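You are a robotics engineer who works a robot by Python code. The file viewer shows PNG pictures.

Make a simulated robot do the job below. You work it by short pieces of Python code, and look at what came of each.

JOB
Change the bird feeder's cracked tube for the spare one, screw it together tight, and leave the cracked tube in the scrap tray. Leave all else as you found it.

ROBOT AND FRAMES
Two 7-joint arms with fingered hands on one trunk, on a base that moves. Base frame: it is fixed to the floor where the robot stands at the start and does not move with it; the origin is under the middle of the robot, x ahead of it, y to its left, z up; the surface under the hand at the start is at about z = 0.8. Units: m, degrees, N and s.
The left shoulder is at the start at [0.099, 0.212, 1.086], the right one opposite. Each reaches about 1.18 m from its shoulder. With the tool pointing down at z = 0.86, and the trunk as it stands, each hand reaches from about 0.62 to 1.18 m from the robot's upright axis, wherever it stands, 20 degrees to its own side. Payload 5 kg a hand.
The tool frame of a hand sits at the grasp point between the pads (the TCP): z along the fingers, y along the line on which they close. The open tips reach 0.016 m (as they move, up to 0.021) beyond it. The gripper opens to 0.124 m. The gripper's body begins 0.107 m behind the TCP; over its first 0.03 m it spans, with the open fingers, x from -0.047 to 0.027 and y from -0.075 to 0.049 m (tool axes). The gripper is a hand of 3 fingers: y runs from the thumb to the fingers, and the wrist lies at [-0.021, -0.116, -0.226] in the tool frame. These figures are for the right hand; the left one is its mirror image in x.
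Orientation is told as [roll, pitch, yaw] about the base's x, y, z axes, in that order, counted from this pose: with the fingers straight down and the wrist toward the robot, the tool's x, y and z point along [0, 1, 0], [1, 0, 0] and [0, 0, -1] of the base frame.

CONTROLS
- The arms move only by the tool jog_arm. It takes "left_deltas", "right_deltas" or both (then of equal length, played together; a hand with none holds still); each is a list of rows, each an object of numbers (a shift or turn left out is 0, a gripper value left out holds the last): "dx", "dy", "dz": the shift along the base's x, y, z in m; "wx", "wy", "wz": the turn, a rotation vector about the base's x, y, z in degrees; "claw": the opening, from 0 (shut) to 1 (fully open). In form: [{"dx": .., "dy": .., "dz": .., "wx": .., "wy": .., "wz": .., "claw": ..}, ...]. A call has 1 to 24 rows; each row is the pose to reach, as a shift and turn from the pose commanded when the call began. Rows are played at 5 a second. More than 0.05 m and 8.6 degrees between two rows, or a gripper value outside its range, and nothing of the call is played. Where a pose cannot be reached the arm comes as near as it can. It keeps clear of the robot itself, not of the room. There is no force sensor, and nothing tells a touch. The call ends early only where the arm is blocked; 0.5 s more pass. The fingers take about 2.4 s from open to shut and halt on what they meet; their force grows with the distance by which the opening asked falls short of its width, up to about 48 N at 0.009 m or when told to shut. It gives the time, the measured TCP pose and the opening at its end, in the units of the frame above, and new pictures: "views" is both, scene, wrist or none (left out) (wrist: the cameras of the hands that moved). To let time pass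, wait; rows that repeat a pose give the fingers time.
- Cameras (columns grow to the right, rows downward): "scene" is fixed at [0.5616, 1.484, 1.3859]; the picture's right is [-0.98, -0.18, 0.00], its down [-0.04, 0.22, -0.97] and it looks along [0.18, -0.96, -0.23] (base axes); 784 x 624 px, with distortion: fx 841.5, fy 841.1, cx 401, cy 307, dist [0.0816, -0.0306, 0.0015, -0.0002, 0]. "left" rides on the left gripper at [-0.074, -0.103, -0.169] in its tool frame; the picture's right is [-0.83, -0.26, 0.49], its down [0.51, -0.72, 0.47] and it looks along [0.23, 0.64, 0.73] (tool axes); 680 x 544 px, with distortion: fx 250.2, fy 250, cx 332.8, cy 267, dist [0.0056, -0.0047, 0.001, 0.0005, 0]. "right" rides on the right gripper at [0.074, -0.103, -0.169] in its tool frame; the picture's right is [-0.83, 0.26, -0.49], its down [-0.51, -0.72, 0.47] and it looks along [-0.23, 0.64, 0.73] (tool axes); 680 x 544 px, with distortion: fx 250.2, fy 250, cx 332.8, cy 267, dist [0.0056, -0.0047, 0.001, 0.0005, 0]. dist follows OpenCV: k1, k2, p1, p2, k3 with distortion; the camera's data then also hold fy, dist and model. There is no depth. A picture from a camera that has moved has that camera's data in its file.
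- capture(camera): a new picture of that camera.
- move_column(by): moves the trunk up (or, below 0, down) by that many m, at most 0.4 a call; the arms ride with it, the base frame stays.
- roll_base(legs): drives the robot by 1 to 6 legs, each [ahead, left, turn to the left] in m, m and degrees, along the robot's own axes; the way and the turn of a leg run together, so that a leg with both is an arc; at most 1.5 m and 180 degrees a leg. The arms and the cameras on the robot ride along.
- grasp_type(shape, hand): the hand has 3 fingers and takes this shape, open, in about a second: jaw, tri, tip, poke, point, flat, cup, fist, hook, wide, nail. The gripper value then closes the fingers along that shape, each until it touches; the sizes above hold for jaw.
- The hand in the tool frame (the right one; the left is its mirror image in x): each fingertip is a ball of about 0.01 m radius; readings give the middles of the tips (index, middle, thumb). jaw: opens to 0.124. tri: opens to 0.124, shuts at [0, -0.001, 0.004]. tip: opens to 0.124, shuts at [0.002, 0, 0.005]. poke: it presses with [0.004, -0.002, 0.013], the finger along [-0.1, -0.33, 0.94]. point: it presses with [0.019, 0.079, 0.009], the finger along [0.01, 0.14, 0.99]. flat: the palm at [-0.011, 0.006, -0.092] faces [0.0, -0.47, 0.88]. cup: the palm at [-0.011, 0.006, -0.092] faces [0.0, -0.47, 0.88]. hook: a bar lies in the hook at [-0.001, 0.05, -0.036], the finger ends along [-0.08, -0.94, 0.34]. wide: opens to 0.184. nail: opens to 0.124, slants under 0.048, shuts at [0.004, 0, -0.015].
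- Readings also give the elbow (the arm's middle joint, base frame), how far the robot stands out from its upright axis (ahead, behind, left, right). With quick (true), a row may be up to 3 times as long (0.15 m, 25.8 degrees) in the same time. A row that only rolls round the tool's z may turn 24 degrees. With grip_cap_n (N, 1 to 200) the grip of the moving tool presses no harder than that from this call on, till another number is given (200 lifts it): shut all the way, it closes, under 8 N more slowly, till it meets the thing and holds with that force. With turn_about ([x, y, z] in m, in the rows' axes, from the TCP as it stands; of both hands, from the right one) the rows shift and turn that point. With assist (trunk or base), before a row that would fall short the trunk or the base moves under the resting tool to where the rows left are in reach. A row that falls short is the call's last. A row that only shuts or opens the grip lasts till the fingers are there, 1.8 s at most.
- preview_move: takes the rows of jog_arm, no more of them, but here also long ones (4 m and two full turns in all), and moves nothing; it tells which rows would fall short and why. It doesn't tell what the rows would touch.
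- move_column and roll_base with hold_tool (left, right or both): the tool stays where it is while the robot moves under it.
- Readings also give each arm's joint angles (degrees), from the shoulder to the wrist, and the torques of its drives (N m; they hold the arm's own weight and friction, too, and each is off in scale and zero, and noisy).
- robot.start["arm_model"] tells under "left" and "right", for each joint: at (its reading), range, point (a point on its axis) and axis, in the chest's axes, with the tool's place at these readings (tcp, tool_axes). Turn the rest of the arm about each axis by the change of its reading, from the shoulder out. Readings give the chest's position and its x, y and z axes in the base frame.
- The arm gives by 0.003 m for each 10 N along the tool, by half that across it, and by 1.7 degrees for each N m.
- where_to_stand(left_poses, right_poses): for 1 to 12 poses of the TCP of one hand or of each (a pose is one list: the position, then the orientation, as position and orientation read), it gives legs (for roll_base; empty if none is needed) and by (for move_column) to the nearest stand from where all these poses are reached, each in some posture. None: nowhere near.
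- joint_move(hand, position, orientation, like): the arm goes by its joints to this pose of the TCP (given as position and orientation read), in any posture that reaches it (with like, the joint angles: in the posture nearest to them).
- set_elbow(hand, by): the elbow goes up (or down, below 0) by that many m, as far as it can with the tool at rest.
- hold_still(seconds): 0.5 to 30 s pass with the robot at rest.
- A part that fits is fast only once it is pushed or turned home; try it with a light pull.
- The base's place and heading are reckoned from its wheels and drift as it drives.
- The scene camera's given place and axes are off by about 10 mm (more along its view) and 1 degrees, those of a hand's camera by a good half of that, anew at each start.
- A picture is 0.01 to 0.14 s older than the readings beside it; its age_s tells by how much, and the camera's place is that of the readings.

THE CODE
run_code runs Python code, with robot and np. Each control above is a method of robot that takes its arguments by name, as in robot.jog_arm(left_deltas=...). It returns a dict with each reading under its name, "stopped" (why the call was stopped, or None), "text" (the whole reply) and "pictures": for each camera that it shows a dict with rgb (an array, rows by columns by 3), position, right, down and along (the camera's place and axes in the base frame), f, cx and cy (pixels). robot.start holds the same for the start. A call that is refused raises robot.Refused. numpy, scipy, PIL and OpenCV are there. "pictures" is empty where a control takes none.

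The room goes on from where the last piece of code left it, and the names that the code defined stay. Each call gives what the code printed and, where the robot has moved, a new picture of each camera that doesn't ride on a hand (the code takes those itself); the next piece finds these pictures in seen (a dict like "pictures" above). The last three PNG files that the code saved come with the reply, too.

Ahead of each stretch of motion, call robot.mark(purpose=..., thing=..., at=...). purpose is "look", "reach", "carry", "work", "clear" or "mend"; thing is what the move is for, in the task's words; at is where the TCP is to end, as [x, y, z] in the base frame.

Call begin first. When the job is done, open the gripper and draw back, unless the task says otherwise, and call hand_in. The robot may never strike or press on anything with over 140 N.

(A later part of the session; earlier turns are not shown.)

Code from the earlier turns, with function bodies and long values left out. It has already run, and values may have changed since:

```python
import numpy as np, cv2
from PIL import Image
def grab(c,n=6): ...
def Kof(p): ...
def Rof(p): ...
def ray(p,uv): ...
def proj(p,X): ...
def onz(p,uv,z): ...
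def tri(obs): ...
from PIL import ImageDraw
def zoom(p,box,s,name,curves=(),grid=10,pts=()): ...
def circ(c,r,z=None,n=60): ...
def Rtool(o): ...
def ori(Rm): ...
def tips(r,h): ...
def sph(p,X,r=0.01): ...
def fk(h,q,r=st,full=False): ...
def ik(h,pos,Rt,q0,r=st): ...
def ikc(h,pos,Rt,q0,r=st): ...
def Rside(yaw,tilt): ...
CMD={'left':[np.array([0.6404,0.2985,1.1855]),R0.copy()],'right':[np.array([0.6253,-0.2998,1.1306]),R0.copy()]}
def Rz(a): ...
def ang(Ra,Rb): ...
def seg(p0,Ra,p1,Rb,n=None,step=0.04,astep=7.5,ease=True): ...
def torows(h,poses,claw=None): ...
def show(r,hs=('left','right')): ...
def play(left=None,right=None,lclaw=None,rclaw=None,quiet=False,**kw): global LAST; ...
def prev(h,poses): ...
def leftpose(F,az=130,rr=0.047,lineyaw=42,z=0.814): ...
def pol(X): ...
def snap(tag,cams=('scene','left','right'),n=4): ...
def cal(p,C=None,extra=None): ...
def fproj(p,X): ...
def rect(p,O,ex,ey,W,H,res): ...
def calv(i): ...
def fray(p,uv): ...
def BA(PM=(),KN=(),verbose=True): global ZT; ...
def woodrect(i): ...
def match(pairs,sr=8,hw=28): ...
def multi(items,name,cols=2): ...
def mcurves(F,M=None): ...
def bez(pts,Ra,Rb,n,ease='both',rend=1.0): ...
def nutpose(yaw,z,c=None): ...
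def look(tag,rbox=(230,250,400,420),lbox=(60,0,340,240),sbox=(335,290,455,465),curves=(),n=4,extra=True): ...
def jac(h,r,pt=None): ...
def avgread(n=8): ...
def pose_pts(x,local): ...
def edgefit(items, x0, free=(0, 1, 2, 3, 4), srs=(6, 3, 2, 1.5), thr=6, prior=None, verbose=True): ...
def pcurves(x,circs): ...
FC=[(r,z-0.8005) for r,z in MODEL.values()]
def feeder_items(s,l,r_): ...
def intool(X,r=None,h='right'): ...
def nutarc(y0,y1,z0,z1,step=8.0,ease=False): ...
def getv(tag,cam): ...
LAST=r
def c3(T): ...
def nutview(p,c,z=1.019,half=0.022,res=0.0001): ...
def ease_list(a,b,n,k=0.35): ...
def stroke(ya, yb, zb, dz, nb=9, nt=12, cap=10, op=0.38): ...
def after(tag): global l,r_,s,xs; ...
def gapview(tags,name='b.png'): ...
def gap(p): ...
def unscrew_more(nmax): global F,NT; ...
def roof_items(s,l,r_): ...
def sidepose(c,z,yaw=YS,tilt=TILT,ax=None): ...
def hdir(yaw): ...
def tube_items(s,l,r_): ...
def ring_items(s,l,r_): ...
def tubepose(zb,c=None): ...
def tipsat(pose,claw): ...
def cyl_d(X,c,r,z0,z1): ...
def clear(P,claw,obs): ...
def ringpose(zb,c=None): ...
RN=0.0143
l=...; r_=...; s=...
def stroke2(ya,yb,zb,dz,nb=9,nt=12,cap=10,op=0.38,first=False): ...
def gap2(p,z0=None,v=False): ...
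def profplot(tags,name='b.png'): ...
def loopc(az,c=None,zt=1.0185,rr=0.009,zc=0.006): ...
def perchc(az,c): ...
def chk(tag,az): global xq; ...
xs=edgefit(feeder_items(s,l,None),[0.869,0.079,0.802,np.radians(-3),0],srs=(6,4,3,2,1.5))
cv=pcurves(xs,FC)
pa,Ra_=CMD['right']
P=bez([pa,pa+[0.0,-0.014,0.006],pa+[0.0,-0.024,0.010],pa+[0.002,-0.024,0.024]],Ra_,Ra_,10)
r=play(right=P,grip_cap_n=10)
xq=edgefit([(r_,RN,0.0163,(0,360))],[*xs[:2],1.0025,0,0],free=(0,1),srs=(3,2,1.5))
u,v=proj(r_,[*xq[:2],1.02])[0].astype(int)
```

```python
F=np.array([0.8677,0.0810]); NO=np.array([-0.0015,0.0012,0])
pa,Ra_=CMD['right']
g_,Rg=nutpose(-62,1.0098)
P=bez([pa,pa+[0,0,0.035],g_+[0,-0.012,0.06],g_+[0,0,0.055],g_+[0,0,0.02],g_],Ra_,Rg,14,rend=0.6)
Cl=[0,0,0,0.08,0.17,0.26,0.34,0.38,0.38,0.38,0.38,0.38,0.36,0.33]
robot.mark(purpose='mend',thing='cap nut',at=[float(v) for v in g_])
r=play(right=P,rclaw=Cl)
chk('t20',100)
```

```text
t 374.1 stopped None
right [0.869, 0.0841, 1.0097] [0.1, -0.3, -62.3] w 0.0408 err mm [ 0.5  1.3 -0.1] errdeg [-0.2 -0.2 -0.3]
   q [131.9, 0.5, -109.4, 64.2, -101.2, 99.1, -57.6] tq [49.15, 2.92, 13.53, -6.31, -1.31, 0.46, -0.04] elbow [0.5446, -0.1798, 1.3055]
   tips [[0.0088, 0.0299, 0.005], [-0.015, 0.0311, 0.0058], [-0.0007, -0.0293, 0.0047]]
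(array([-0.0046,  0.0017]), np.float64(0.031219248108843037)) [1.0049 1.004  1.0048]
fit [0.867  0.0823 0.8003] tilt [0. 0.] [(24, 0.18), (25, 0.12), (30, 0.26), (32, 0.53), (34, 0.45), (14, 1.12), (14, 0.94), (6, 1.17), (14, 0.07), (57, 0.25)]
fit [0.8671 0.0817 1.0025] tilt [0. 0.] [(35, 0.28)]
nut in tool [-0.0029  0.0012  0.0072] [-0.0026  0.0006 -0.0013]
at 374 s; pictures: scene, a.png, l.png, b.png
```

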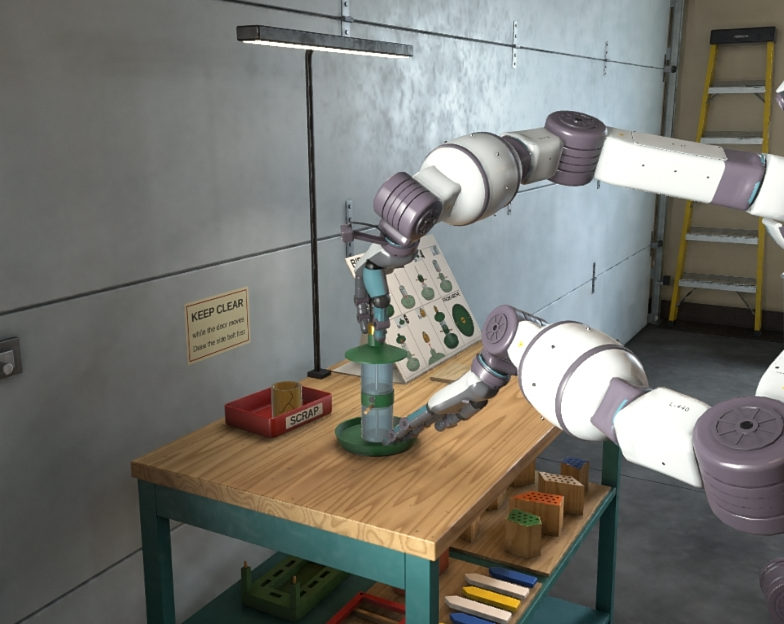

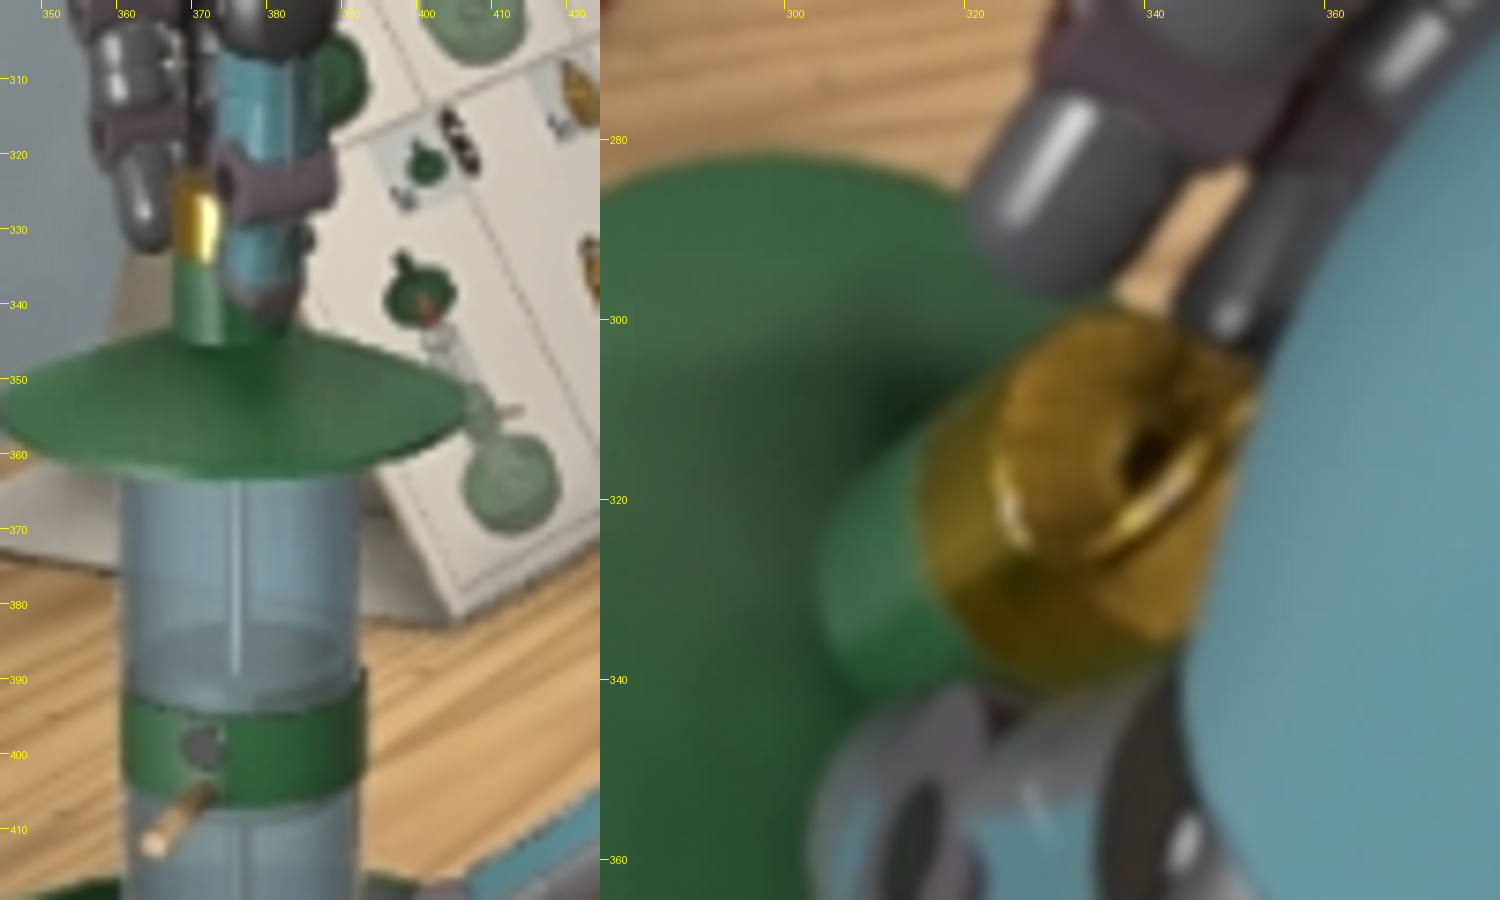

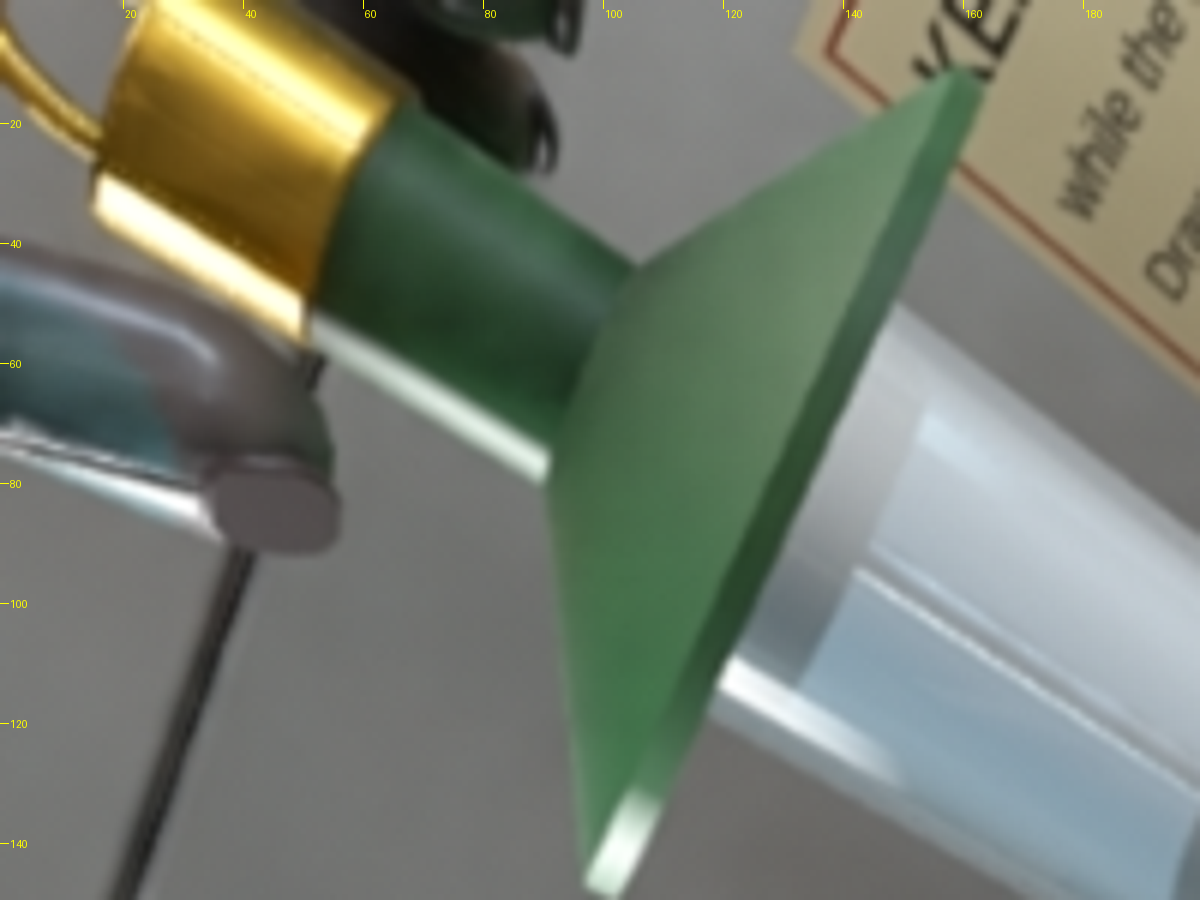

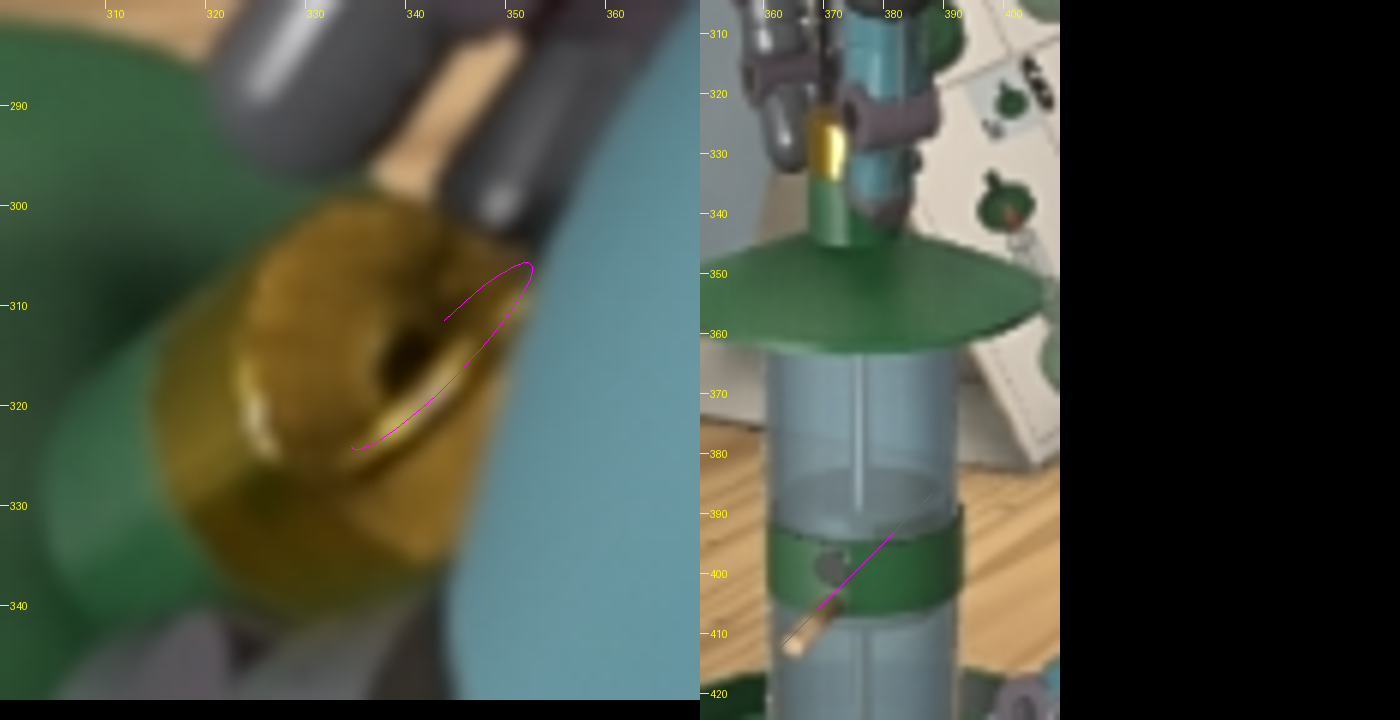

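```python
def npose(yaw,z,cx):
    Rm=Rtool([0,0,yaw]); return np.array([*F,z])-Rm@np.array([cx,0.0012,0]),Rm
P=[npose(-62,1.0100,-0.0009)]*2+[npose(-68,1.0095,-0.0012),npose(-76,1.009,-0.0016),npose(-82,1.009,-0.0018),npose(-82,1.009,-0.0018)]
robot.mark(purpose='work',thing='cap nut',at=[float(v) for v in P[-1][0]])
r=play(right=P,rclaw=[0.30,0,0,0,0,0.34],grip_cap_n=24)
chk('t21',90)
```

```text
t 376.7 stopped None
right [0.869, 0.0843, 1.0092] [0.2, -0.1, -81.9] w 0.0416 err mm [-0.3  1.9  0.2] errdeg [-0.1 -0.2  0.1]
   q [127.1, -3.9, -102.9, 52.3, -101.9, 110.8, -47.1] tq [50.36, 2.76, 12.54, -4.2, -1.09, 0.68, -0.01] elbow [0.5473, -0.1423, 1.2678]
   tips [[0.0092, 0.0312, 0.0055], [-0.0159, 0.0312, 0.0049], [-0.0001, -0.0319, 0.0024]]
(array([-0.0034,  0.0008]), np.float64(0.032875381260506716)) [1.0038 1.0043 1.0067]
fit [0.8668 0.0825 0.8003] tilt [0. 0.] [(24, 0.33), (25, 0.2), (32, 0.23), (31, 0.52), (32, 0.55), (8, 1.21), (14, 0.95), (13, 0.07), (14, 0.14), (57, 0.43)]
fit [0.8664 0.0813 1.0025] tilt [0. 0.] [(36, 0.17)]
nut in tool [-0.003   0.0026  0.0067] [-0.0024  0.0015 -0.0018]
at 377 s; pictures: scene, a.png, l.png, b.png
```

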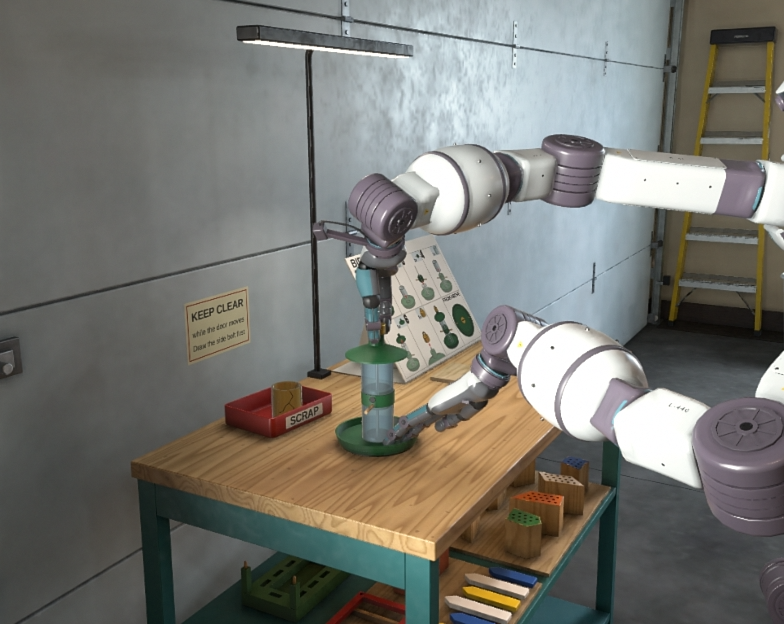

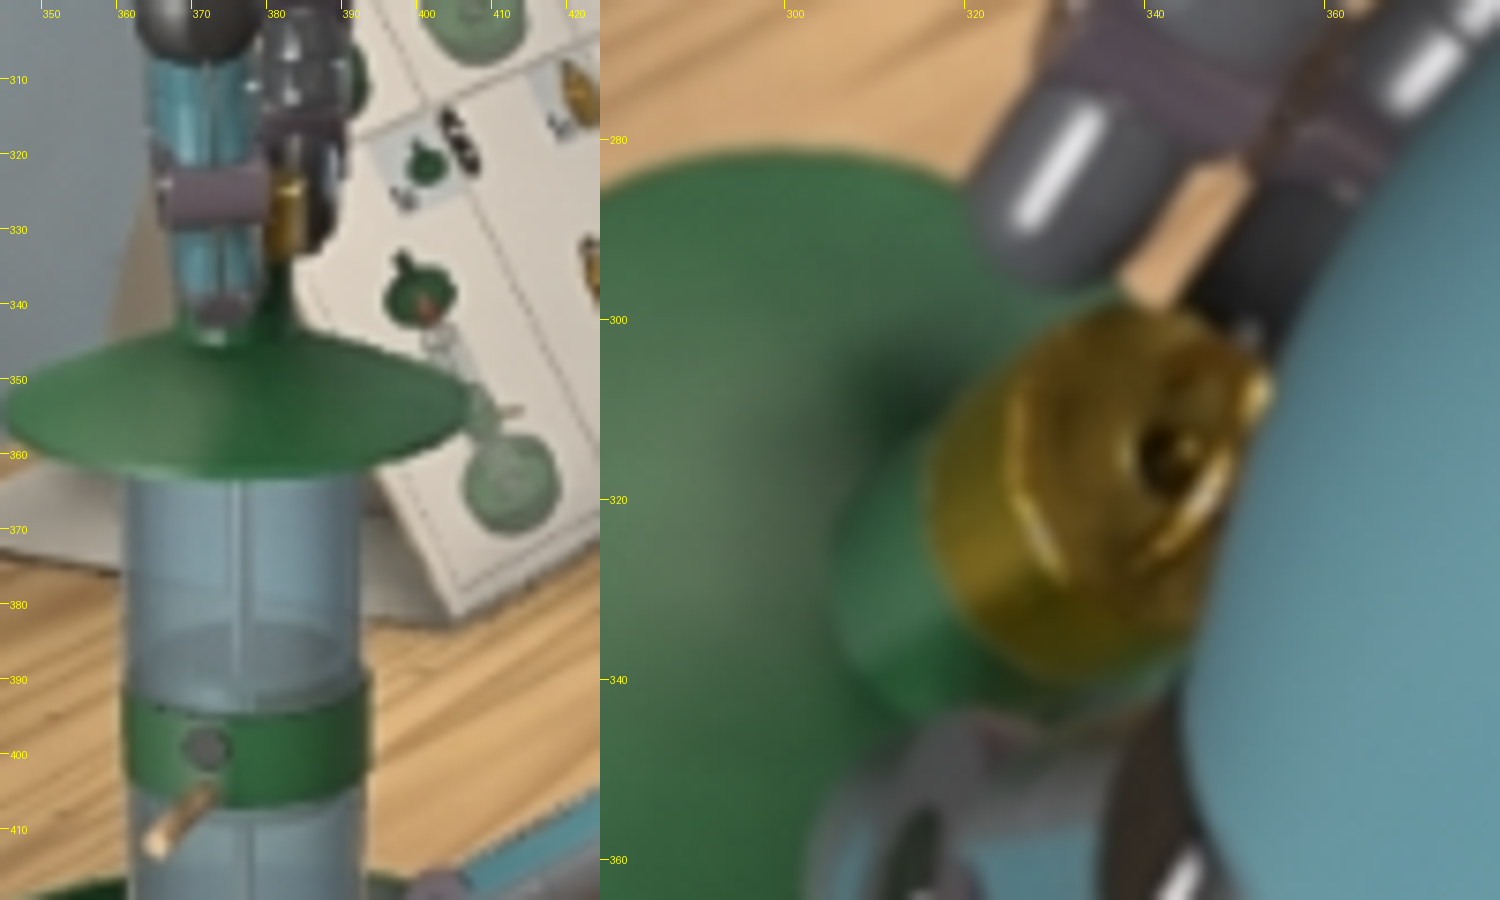

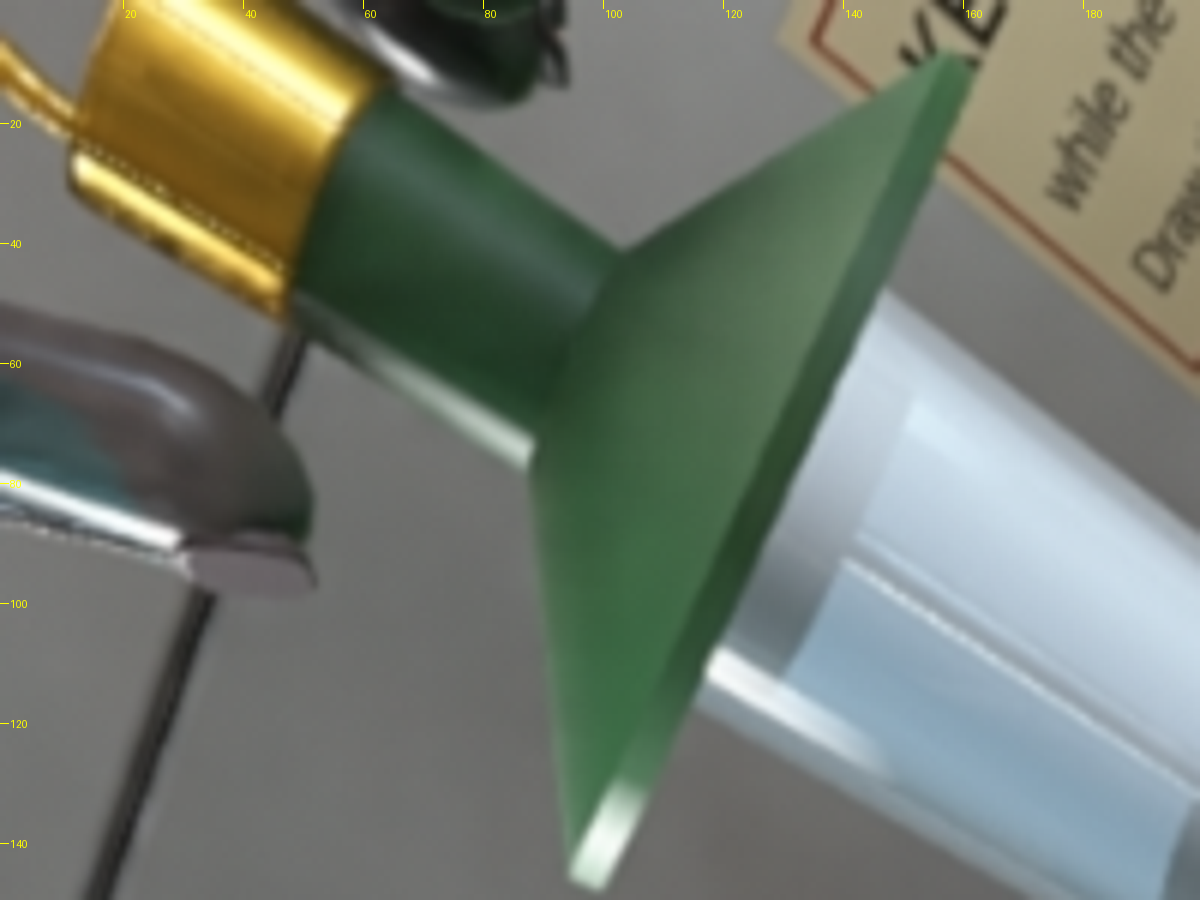

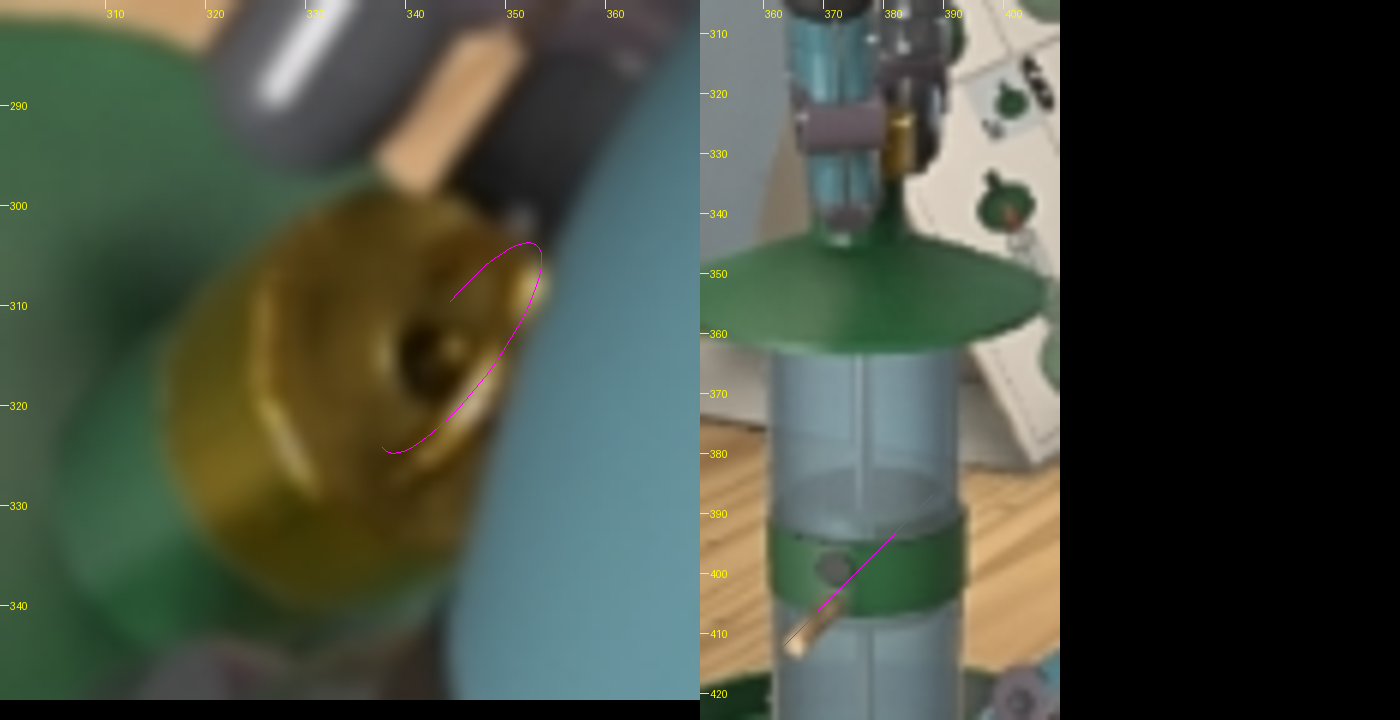

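```python
def rect(p,c,z=1.0188,S=500,half=0.018):
    g=np.linspace(-half,half,S); X,Y=np.meshgrid(g,-g)
    uv=proj(p,np.c_[c[0]+X.ravel(),c[1]+Y.ravel(),np.full(S*S,z)])
    im=cv2.remap(p['rgb'],uv[:,0].reshape(S,S).astype(np.float32),uv[:,1].reshape(S,S).astype(np.float32),cv2.INTER_CUBIC)
    im=np.clip((im/255.)**0.7*290,0,255).astype(np.uint8)
    I=Image.fromarray(im); d=ImageDraw.Draw(I)
    for a in range(0,360,10):
        u=np.array([np.cos(np.radians(a)),-np.sin(np.radians(a))]); p0=S/2+u*S*0.43; p1=S/2+u*S*0.46
        d.line([tuple(p0),tuple(p1)],fill='cyan'); d.text(tuple(S/2+u*S*0.48-6),str(a),fill='cyan')
    return I
def nutc(t):
    rv=getv(t,'right'); sv=getv(t,'scene')
    x_=edgefit(feeder_items(sv,None,rv),[*F,0.8003,0,0] if t not in('hover','atnut2','t14','t15') else [0.85,0.081,0.8003,0,0] if t[0]!='t' else [0.862,0.079,0.8003,0,0],free=(0,1),verbose=False)
    return rv,edgefit([(rv,RN,0.0163,(0,360))],[*x_[:2],1.0025,0,0],free=(0,1),srs=(3,2,1.5),verbose=False)[:2]
ts_=['hover','t14','t15','t19','t20','t21']
W=Image.new('RGB',(1500,1000))
for k,t in enumerate(ts_): W.paste(rect(*nutc(t)),((k%3)*500,(k//3)*500))
W.save('b.png')
multi([(getv(t,'left'),(0,0,70,65),9) for t in ['t14','t19','t20','t21']],'c.png')
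```

```text
at 377 s; pictures: b.png, c.png
```

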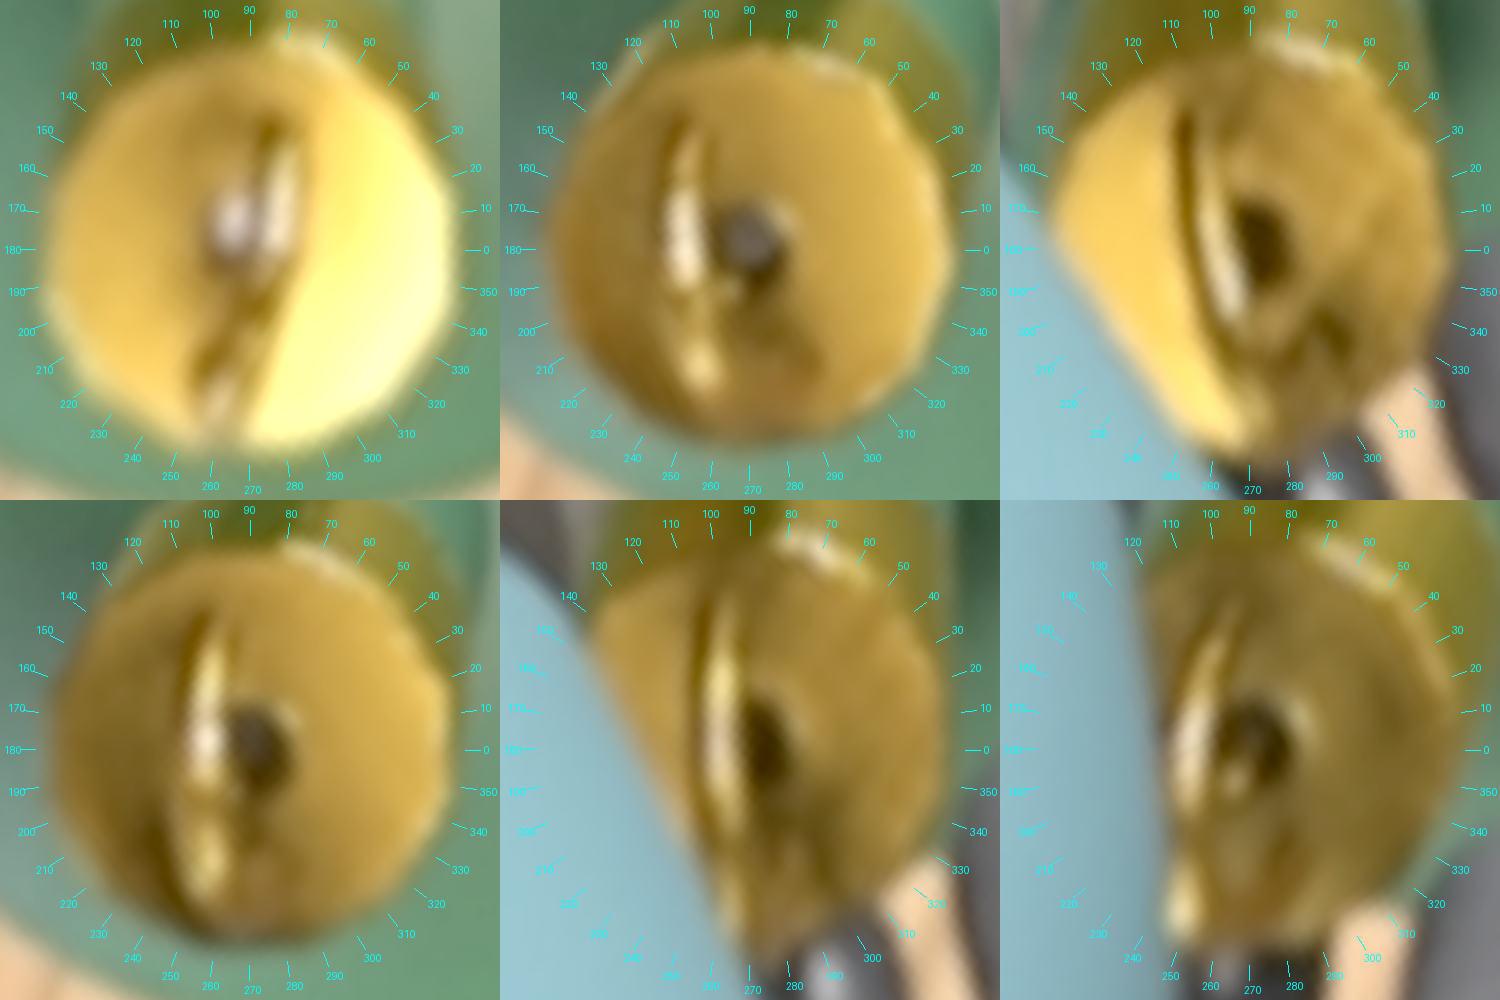

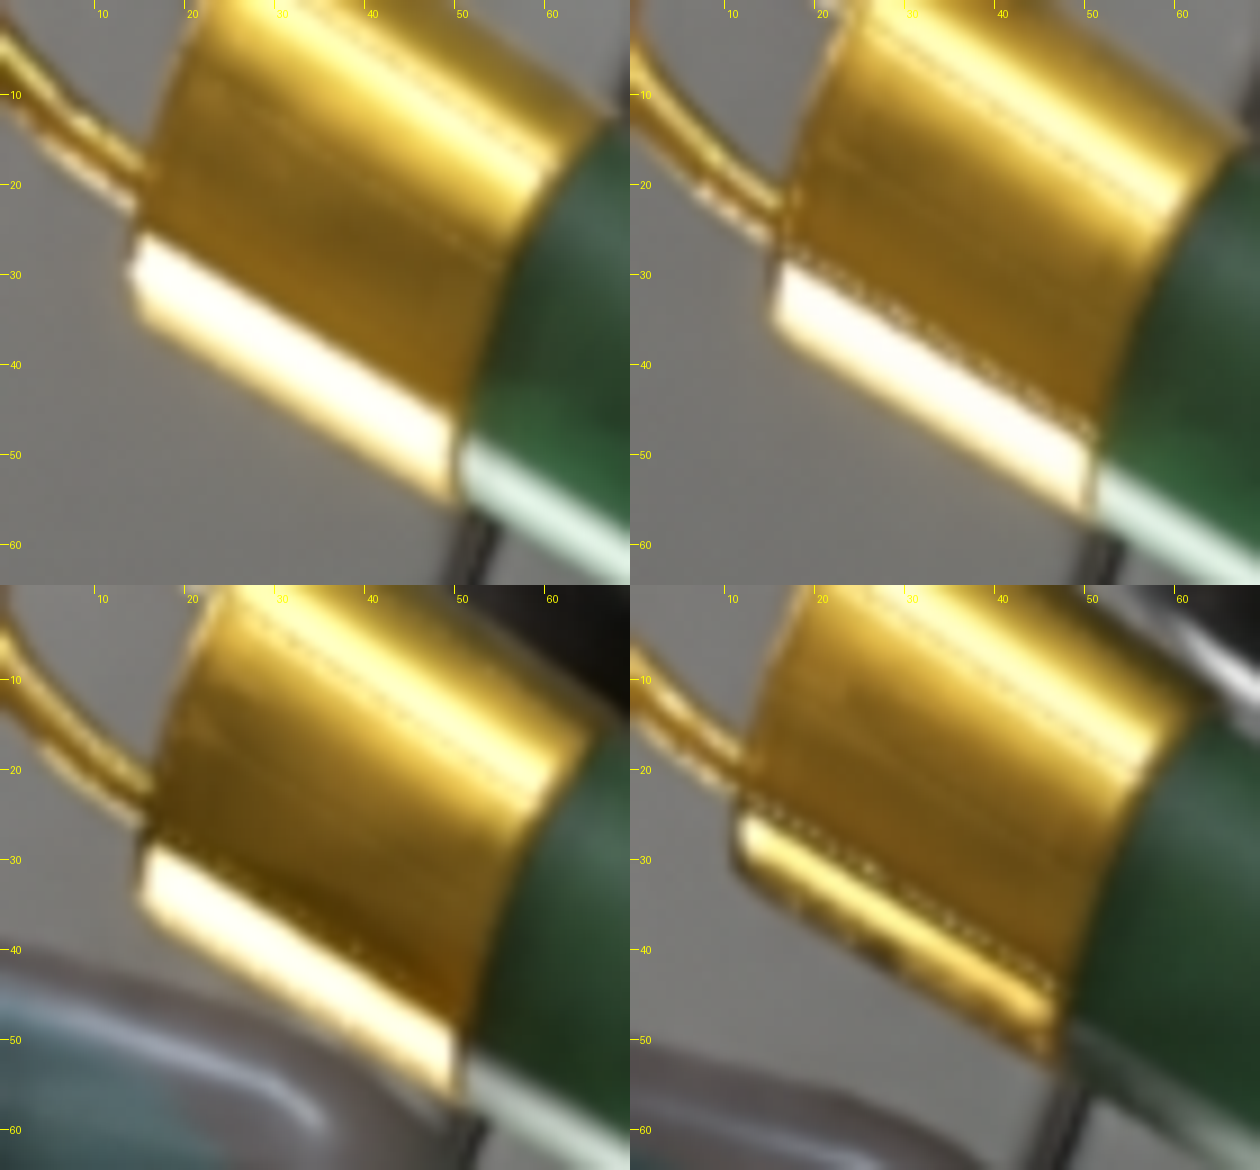

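```python
def nip(cap=24,y0=-60):
    cur=ori(CMD['right'][1])[2]
    P=[npose(y,1.0100,-0.0009) for y in np.linspace(cur,y0,4)[1:]]+[npose(y0,1.0100,-0.0009)]
    P+=[npose(y0-6,1.0095,-0.0012),npose(y0-14.3,1.009,-0.0016),npose(y0-22,1.009,-0.0018),npose(y0-22,1.009,-0.0018)]
    robot.mark(purpose='work',thing='cap nut',at=[float(v) for v in P[-1][0]])
    return play(right=P,rclaw=[0.34,0.34,0.30,0,0,0,0,0.34],grip_cap_n=cap)
r=nip()
chk('t22',86)
W=Image.new('RGB',(1400,700))
for k,t in enumerate(['t21','t22']): W.paste(rect(*nutc(t),S=700),(k*700,0))
W.save('l.png')
```

```text
t 379.9 stopped None
right [0.8696, 0.0831, 1.0094] [0.2, -0.2, -82.1] w 0.0422 err mm [0.3 0.7 0.4] errdeg [-0.2 -0.2 -0.1]
   q [126.6, -4.0, -101.9, 51.8, -103.2, 111.5, -47.3] tq [50.58, 1.72, 12.39, -4.12, -1.13, 0.79, 0.01] elbow [0.5494, -0.144, 1.2642]
   tips [[0.0077, 0.0315, 0.0047], [-0.0163, 0.0299, 0.0054], [-0.0001, -0.0319, 0.0024]]
(array([-0.0023,  0.0005]), np.float64(0.032523050836288564)) [1.0048 1.004  1.0069]
fit [0.8656 0.0812 0.8003] tilt [0. 0.] [(23, 0.15), (25, 0.4), (31, 0.22), (32, 0.41), (31, 0.58), (14, 0.84), (14, 0.38), (14, 0.34), (13, 0.28), (58, 0.28)]
fit [0.8647 0.0797 1.0025] tilt [0. 0.] [(35, 0.29)]
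nut in tool [-0.0054  0.0027  0.0069] [-0.0042  0.0013 -0.0016]
at 380 s; pictures: scene, a.png, b.png, l.png
```

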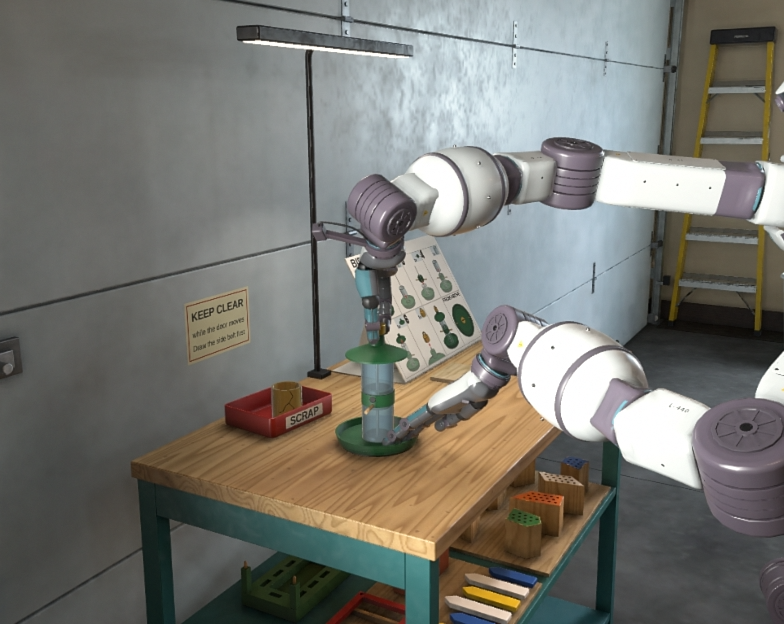

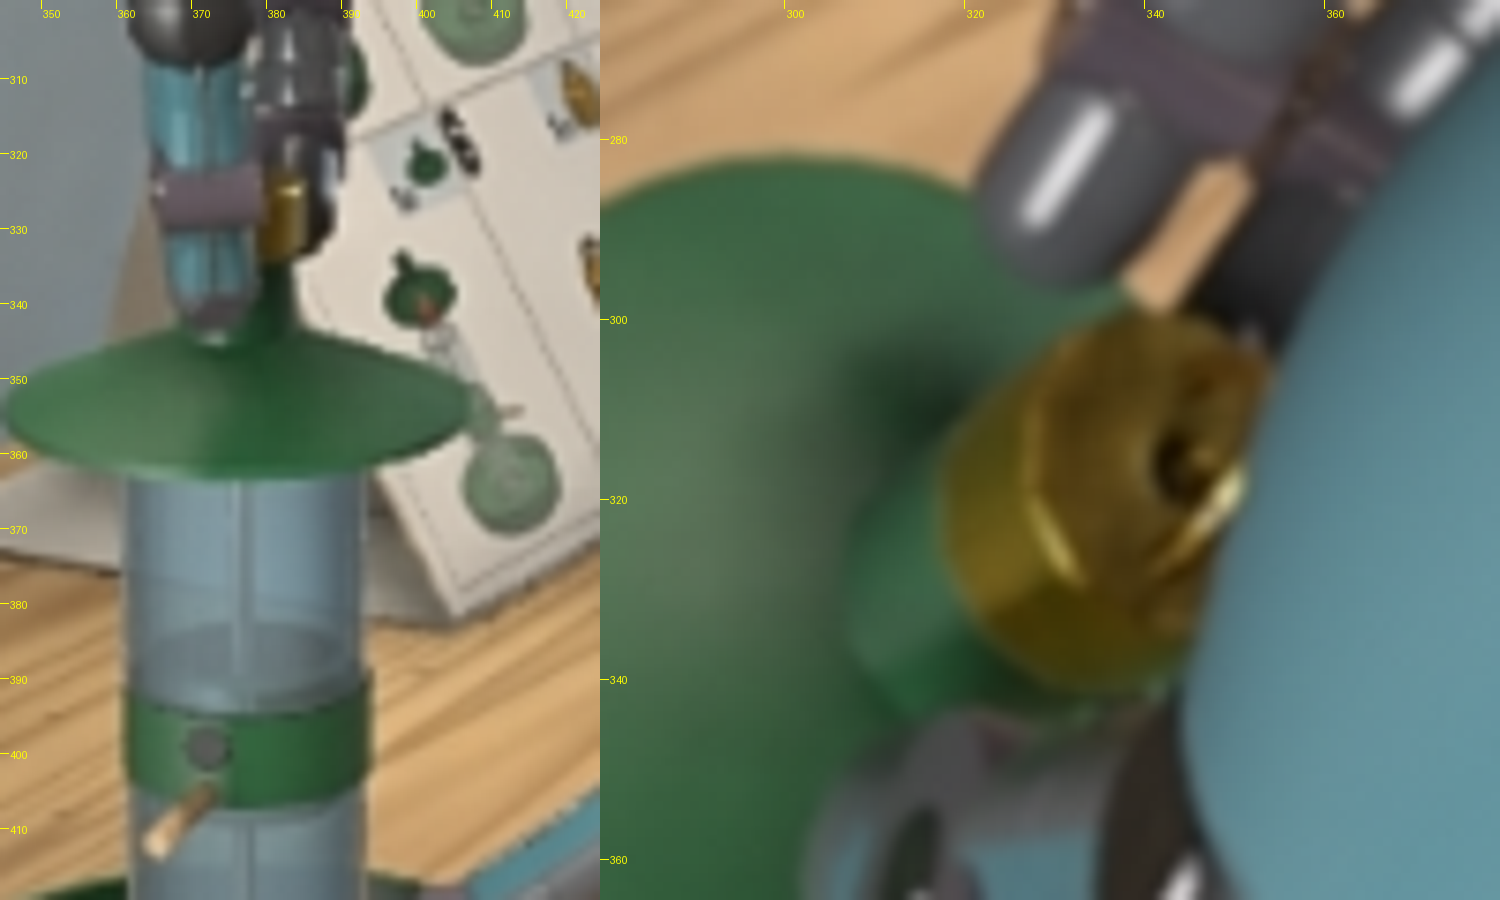

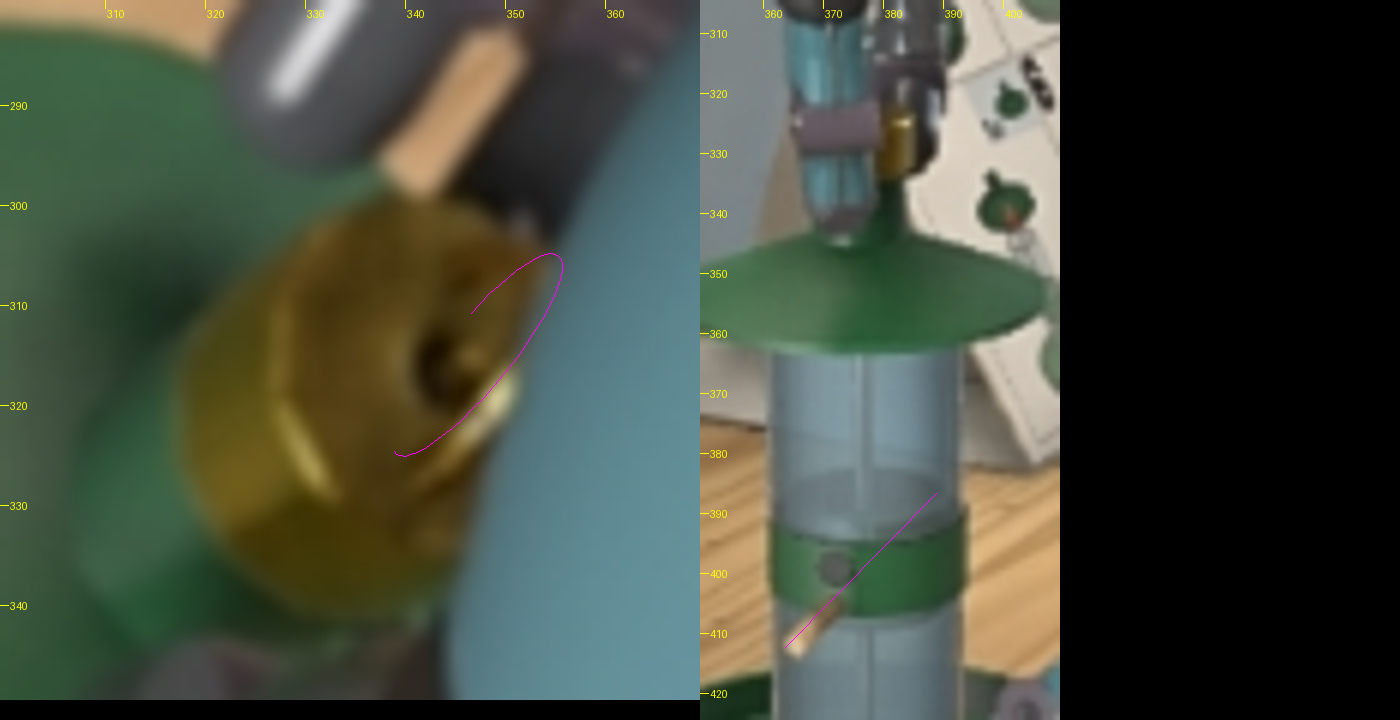

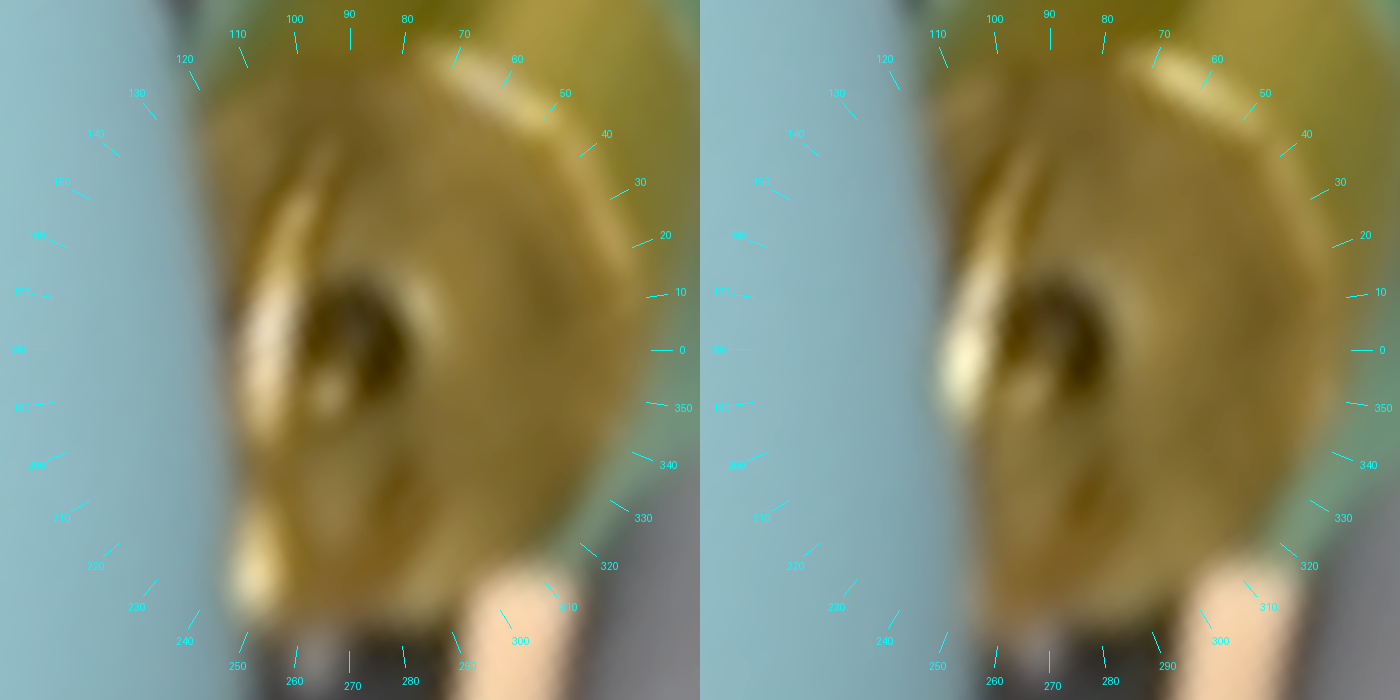

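```python
def arch(az,c,a=0.0103,b=0.0145,zt=1.0188):
    t=np.linspace(0,np.pi,30); d=np.array([np.cos(np.radians(az)),np.sin(np.radians(az))])
    return np.c_[c[0]+a*np.cos(t)*d[0],c[1]+a*np.cos(t)*d[1],zt+b*np.sin(t)]
def gon(az,c,z=1.0188,r=0.0146):
    t=np.radians(az+30*np.arange(13)); return np.c_[c[0]+r*np.cos(t),c[1]+r*np.sin(t),np.full(13,z)]
items=[]
for t,az in [('hover',75),('t14',115),('t19',105),('t20',105),('t21',105),('t22',105)]:
    rv,c=nutc(t); u,v=proj(rv,[*c,1.02])[0].astype(int)
    q=dict(rv); q['rgb']=np.clip((rv['rgb']/255.)**0.7*290,0,255).astype(np.uint8)
    items.append((q,(u-22,v-22,u+22,v+22),14,dict(curves=[arch(az,c),gon(az,c)],grid=0)))
multi(items,'b.png',cols=3)
zoom(getv('c11','left'),(305,35,355,85),14,'c.png')
```

```text
at 380 s; pictures: b.png, c.png
```

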